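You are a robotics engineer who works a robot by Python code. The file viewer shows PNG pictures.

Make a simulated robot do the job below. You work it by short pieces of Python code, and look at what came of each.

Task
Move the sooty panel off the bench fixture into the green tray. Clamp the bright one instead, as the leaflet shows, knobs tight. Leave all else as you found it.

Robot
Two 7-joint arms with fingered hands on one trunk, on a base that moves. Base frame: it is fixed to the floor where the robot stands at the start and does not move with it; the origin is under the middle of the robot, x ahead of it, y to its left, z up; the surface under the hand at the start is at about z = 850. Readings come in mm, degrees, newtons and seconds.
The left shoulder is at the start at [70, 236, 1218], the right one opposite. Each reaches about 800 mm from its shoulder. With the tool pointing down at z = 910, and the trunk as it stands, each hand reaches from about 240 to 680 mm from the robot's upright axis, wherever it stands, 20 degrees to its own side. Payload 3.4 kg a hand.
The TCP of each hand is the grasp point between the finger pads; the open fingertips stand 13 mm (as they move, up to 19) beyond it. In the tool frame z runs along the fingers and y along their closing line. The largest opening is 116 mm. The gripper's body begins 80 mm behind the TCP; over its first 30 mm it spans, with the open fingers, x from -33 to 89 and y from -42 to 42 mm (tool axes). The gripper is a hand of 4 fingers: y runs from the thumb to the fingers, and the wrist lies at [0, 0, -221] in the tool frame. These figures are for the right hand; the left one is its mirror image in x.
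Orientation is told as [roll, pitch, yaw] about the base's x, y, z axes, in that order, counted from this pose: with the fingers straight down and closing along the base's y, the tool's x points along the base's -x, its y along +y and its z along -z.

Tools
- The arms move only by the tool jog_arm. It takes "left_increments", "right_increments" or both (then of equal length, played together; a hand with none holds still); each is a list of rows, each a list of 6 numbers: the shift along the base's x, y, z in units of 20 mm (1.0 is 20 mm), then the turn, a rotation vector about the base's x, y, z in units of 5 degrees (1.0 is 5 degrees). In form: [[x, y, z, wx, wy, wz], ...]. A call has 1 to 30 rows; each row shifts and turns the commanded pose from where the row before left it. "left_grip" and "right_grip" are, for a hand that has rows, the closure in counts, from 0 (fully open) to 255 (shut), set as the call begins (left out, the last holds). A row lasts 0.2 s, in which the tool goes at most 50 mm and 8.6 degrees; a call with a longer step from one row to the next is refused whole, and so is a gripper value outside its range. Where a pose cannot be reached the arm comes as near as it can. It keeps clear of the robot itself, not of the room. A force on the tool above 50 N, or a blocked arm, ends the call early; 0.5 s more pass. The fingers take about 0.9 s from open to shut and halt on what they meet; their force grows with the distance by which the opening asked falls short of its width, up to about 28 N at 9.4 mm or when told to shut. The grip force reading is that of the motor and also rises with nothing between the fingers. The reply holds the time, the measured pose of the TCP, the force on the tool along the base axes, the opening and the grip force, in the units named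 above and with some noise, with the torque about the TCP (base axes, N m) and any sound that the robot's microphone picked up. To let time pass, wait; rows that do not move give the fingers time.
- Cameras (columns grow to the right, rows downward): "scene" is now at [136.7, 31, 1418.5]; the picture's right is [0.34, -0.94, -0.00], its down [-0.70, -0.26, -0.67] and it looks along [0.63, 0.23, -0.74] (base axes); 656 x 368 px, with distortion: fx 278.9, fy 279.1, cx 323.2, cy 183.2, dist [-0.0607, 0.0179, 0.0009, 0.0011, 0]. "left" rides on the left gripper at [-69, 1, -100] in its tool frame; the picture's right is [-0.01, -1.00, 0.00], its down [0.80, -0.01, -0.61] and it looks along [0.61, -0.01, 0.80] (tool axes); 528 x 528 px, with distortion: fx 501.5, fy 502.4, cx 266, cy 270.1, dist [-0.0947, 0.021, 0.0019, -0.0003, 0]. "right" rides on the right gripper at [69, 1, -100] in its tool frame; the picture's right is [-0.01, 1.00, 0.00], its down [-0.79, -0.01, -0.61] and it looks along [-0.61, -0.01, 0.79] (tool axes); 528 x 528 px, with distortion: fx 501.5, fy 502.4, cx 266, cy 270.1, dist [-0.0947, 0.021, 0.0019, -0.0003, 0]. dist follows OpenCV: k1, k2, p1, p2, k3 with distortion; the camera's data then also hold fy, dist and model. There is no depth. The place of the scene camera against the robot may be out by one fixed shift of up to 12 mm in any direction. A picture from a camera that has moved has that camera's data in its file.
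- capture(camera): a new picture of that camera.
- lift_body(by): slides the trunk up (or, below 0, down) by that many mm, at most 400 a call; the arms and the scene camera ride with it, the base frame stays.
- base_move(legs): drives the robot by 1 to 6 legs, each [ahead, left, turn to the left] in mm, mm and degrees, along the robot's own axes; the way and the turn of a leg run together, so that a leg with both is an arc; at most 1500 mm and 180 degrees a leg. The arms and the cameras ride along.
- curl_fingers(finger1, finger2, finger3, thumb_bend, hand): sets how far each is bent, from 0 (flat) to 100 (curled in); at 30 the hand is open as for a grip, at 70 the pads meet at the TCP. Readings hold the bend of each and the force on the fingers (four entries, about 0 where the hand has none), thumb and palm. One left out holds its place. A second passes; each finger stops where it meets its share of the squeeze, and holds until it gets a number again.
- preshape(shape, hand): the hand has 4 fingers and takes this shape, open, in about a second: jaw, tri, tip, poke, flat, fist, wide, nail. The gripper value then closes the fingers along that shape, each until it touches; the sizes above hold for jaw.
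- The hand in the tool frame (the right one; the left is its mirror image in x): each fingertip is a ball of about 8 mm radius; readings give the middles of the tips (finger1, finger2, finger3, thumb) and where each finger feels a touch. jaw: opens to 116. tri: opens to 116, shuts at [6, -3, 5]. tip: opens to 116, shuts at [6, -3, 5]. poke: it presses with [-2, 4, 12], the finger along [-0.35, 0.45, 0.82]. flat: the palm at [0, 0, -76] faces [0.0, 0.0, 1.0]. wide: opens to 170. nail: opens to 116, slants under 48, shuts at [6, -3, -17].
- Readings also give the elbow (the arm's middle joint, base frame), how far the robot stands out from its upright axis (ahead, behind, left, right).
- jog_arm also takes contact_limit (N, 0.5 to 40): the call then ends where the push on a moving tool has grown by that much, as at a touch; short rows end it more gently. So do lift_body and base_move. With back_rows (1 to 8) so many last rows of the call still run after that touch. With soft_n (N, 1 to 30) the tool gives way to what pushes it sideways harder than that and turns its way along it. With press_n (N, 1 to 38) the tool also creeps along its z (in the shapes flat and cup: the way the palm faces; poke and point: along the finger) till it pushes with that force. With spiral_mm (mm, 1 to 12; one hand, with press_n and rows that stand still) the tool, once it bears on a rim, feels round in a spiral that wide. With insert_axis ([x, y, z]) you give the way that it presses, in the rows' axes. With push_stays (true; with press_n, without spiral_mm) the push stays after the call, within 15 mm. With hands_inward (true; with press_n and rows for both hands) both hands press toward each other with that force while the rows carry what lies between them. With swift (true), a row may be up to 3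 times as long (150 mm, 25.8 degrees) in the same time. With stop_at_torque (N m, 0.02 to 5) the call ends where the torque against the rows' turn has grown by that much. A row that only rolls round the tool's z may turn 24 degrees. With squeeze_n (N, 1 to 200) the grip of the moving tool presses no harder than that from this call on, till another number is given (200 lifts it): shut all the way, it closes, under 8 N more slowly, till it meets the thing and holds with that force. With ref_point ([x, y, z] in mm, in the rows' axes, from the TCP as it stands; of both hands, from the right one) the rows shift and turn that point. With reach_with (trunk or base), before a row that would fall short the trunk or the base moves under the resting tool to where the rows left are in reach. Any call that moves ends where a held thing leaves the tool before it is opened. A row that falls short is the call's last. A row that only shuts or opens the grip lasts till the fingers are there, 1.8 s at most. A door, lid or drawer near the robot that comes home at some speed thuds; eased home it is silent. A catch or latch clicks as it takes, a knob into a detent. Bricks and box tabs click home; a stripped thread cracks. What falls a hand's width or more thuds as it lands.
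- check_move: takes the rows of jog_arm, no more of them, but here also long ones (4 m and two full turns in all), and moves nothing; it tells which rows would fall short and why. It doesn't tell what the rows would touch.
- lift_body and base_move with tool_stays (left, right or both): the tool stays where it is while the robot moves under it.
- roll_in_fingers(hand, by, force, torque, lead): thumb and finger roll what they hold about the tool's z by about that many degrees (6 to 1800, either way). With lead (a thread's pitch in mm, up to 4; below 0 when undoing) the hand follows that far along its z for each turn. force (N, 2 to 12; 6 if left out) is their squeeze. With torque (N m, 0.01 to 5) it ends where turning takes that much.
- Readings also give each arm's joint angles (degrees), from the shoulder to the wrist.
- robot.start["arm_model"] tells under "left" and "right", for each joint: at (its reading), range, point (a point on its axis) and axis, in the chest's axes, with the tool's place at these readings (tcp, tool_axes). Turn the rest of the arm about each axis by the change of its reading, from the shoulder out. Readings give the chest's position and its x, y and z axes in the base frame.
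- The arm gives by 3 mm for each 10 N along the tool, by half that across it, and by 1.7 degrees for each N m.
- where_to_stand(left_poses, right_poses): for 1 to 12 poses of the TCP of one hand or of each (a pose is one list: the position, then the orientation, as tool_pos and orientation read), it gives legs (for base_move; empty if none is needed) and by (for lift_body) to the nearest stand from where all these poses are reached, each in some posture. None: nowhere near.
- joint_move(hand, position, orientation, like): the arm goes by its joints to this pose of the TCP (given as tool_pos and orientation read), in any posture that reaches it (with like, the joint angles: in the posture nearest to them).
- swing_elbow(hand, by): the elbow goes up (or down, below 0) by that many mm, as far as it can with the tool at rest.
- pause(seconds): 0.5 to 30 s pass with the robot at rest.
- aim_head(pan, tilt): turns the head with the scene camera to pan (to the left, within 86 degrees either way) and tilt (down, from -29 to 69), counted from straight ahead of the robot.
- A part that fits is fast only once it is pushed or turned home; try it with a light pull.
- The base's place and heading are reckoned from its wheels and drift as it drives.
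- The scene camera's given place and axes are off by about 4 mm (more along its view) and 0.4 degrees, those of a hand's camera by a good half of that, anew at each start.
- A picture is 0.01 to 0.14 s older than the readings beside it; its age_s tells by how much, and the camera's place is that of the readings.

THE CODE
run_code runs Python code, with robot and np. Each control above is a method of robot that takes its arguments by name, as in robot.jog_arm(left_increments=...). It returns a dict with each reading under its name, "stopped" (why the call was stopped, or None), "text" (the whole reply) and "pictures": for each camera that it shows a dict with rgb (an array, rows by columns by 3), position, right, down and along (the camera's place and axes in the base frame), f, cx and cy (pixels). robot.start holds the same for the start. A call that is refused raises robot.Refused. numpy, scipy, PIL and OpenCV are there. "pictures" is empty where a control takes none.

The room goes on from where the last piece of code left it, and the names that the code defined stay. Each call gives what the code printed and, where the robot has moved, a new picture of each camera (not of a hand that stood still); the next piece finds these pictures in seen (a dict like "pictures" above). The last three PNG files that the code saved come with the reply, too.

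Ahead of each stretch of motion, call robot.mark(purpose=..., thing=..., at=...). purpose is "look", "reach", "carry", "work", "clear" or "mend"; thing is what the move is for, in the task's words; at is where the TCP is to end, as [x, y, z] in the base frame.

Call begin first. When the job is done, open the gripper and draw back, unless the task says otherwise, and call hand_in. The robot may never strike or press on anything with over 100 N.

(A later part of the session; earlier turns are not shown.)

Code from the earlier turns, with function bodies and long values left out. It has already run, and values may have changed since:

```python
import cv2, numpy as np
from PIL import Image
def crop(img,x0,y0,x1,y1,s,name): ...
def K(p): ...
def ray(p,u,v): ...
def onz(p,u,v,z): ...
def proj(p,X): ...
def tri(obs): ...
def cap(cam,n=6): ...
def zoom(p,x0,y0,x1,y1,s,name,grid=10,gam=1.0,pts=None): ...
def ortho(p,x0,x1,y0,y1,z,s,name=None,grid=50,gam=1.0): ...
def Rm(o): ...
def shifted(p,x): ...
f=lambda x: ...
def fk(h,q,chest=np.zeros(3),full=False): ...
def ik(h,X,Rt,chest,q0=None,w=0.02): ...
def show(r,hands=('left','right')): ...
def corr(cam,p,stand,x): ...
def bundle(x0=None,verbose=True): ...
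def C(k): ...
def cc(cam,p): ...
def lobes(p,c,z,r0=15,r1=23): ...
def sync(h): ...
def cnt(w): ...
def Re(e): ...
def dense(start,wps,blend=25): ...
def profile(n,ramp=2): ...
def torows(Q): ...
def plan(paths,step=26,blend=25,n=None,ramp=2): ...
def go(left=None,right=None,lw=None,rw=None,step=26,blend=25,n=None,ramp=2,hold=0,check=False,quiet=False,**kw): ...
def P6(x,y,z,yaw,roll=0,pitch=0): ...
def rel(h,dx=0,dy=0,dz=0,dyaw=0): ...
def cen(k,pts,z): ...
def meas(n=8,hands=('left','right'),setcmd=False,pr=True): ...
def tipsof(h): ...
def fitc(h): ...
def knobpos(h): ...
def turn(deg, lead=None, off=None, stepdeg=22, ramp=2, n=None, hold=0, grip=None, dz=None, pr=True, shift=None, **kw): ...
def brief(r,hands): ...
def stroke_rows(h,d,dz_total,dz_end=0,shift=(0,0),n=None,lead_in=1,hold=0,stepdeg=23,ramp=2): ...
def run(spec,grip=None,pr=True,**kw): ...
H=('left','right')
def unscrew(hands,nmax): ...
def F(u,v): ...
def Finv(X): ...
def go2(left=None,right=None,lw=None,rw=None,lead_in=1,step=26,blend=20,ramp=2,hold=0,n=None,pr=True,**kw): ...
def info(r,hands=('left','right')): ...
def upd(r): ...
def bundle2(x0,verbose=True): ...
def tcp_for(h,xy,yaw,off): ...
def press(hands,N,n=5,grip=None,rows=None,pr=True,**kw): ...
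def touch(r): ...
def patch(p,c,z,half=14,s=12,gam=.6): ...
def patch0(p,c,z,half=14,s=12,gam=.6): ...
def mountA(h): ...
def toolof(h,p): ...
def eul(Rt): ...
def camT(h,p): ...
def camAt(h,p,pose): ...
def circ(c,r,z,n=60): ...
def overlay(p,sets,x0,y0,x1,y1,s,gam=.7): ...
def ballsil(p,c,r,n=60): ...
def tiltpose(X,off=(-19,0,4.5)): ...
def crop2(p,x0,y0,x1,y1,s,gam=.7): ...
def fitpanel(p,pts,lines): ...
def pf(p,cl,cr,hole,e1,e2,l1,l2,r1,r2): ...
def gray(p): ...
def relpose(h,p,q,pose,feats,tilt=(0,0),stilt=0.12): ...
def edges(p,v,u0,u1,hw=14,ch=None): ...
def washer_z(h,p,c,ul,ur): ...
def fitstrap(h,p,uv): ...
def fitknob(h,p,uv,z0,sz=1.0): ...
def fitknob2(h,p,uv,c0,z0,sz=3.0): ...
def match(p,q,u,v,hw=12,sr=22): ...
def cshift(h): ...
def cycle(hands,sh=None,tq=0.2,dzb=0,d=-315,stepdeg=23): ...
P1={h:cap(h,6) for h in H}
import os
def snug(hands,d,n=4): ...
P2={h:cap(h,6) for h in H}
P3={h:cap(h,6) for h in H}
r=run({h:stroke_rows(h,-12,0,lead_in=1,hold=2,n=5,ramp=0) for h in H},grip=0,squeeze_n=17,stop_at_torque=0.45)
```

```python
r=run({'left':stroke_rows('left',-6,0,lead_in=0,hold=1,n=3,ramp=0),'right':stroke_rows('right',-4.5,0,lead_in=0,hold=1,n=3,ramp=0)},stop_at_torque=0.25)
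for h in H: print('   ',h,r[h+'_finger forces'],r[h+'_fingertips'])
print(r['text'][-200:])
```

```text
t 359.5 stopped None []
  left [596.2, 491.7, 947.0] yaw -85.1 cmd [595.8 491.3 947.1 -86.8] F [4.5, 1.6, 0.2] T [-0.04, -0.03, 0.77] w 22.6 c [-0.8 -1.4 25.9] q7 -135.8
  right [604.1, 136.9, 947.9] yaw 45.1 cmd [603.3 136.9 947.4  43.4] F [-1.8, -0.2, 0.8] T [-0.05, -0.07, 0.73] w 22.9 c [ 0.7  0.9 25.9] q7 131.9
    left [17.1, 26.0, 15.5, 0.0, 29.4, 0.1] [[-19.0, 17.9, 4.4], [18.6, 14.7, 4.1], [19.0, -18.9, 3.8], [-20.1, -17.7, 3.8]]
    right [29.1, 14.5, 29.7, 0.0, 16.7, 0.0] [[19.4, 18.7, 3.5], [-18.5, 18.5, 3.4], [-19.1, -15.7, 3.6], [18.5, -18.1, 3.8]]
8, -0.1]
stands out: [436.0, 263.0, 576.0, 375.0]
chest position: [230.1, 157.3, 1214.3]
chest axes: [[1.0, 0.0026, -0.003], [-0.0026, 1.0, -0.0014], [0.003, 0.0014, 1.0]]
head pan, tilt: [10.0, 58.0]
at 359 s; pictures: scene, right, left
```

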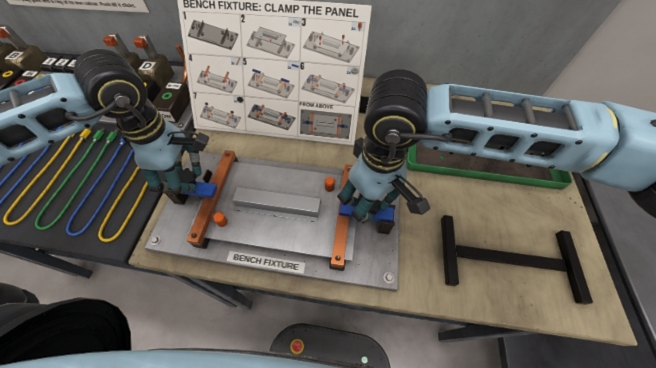

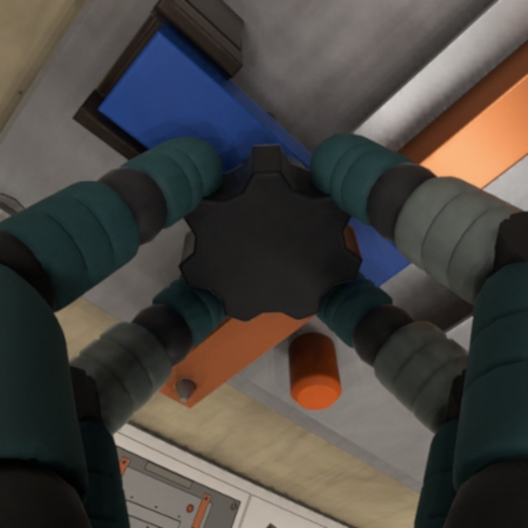

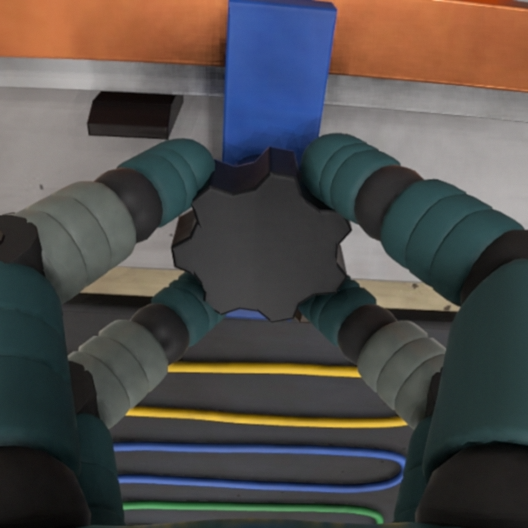

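```python
wl=[rel('left',0,0,45),rel('left',-55,25,100)]
wr=[rel('right',0,0,45),rel('right',-55,-25,100)]
Q=plan({'left':wl,'right':wr},26,20,None,2)
c=robot.check_move(left_increments=torows(Q['left']),right_increments=torows(Q['right']))
print(c['text'])
if 'short' not in c['text'] or 'no row' in c['text'].lower():
    robot.mark(purpose='clear',thing='knobs',at=[float(x) for x in wl[-1][:3].round()])
    r=go2(left=wl,right=wr,lw=60,rw=60,lead_in=3)
```

```text
every row is in reach
left fingertips at the last pose, as now bent (base frame): [[559.0, 499.0, 1043.0], [553.0, 537.0, 1043.0], [520.0, 535.0, 1043.0], [523.0, 496.0, 1043.0]]
right fingertips at the last pose, as now bent (base frame): [[522.0, 112.0, 1044.0], [549.0, 139.0, 1044.0], [573.0, 114.0, 1044.0], [547.0, 87.0, 1044.0]]
t 363.6 stopped None []
  left [540.0, 516.6, 1045.9] [-0.1, -0.1, -86.3] cmd [ 540.8  516.3 1047.1  -86.8] F [-0.4, -0.2, 0.5] T [0.0, -0.04, 0.0] w 60.4 ff [0.1, 0.0, 0.0, 0.0, 0.1] 
      tips [[-18.9, 37.8, 5.6], [18.7, 38.8, 4.5], [19.4, -37.9, 5.0], [-19.4, -37.8, 3.9]] q [42.6, 106.9, -35.9, 134.5, -75.6, 87.0, -143.1]
  right [548.6, 112.7, 1046.8] [0.3, 0.0, 43.8] cmd [ 548.3  111.9 1047.4   43.4] F [0.3, 0.4, 0.6] T [0.0, -0.02, 0.03] w 59.9 ff [0.1, 0.1, 0.0, 0.1, 0.0] 
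      tips [[19.0, 38.4, 4.3], [-19.1, 37.8, 4.7], [-19.6, -38.3, 5.0], [17.6, -37.7, 4.1]] q [91.1, 29.8, -80.2, 124.8, -83.2, 97.6, 142.0]
at 364 s; pictures: scene, right, left
```

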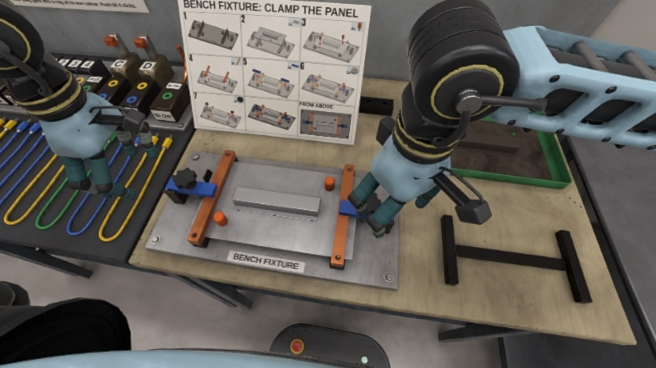

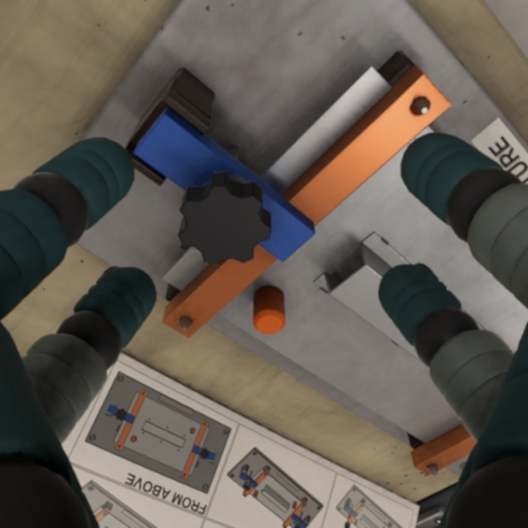

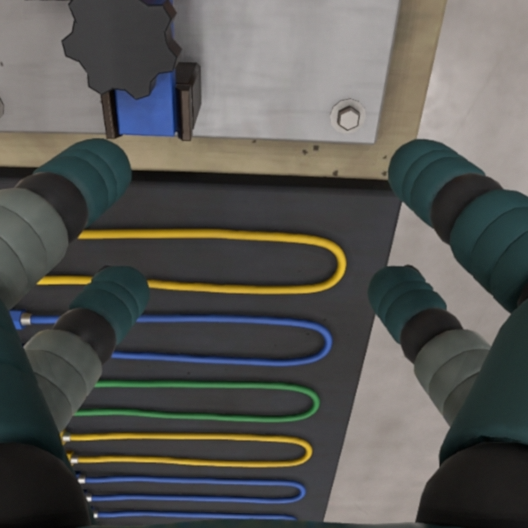

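```python
S=cap('scene',10)
zoom(S,130,130,420,300,4,'fin1.png',grid=0)
zoom(S,390,90,640,320,4,'fin2.png',grid=0)
R_=cap('right',6)
zoom(R_,110,40,470,360,3,'fin3.png',grid=0,gam=0.8)
```

```text
at 364 s; pictures: fin1.png, fin2.png, fin3.png
```

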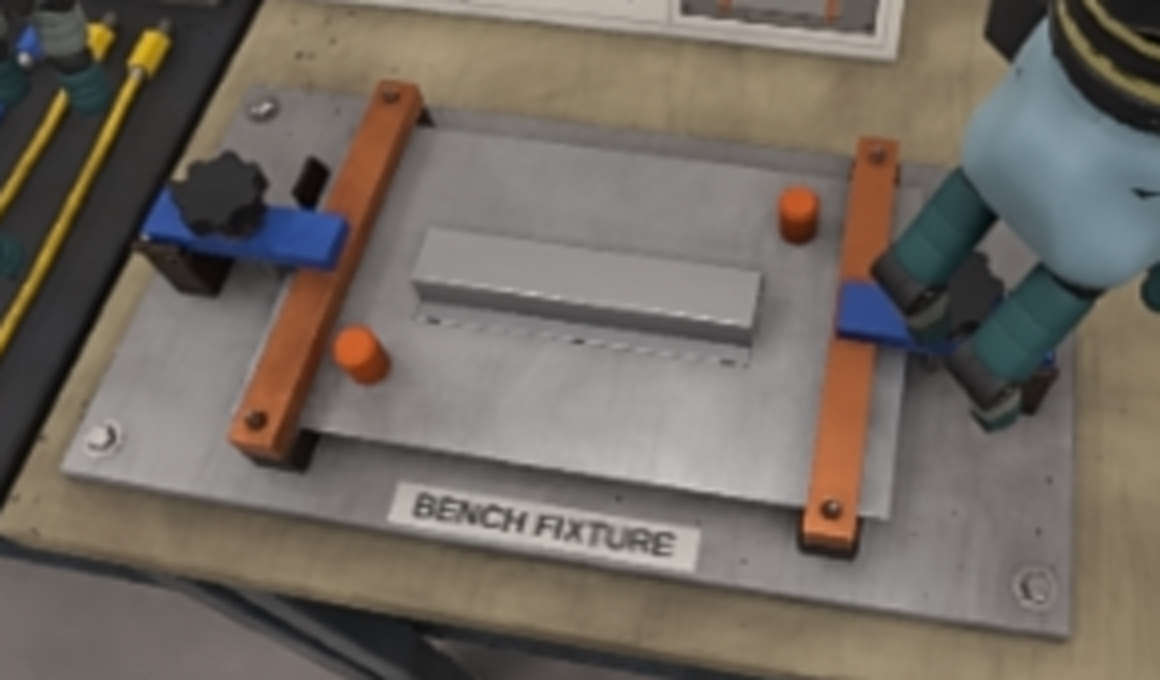

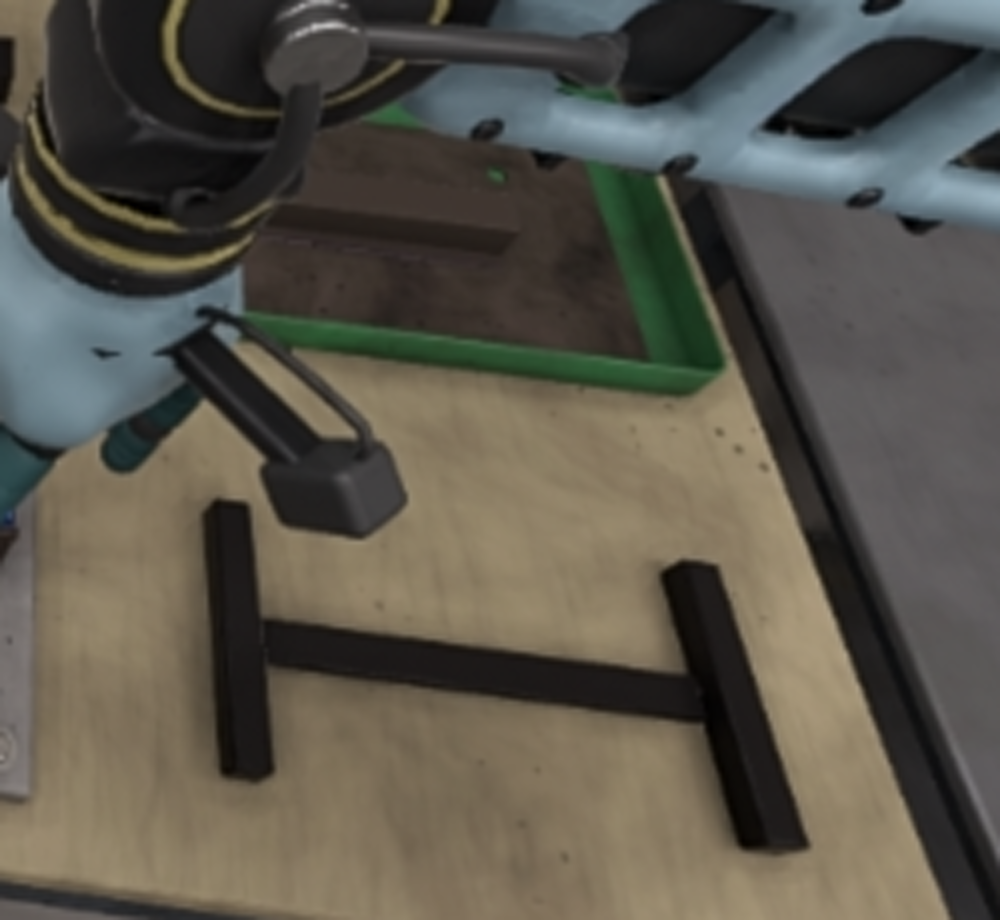

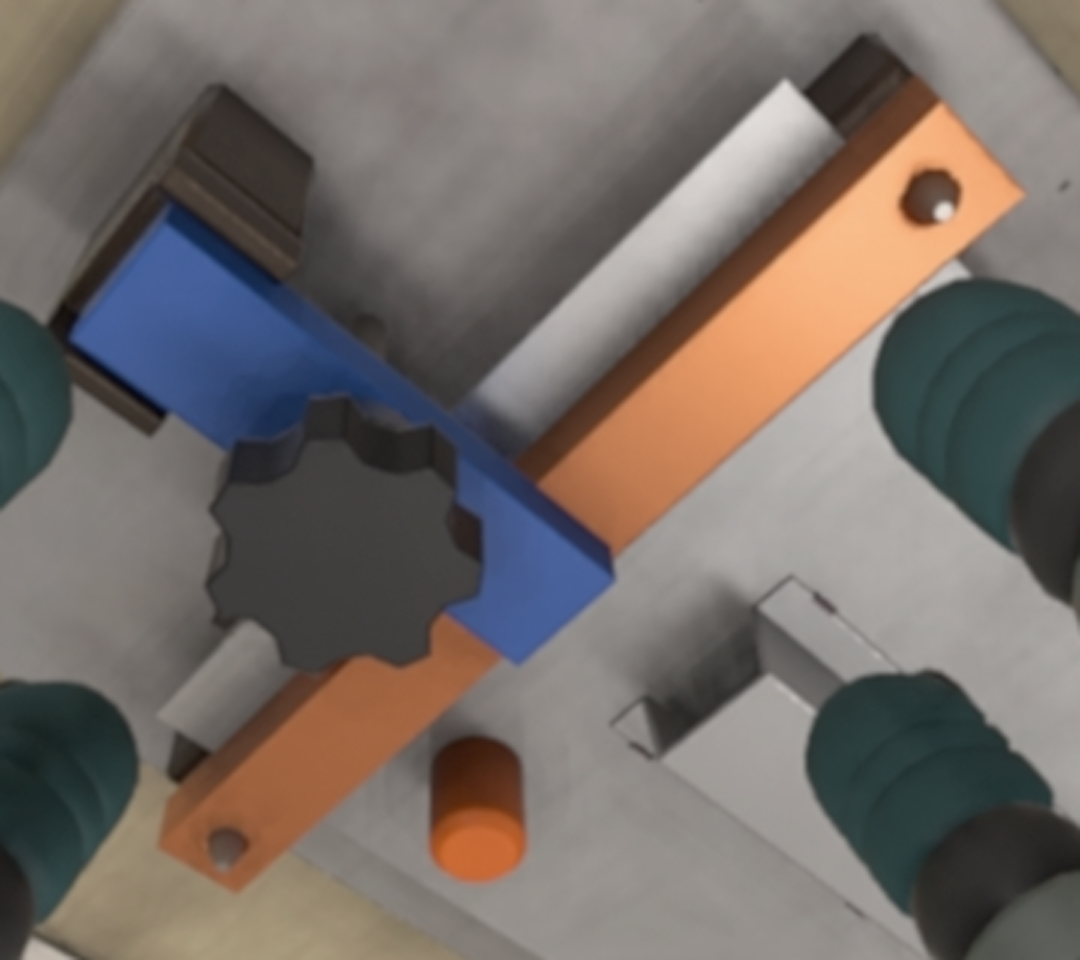

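Request:
hand_in()

```text
Handed in.
```

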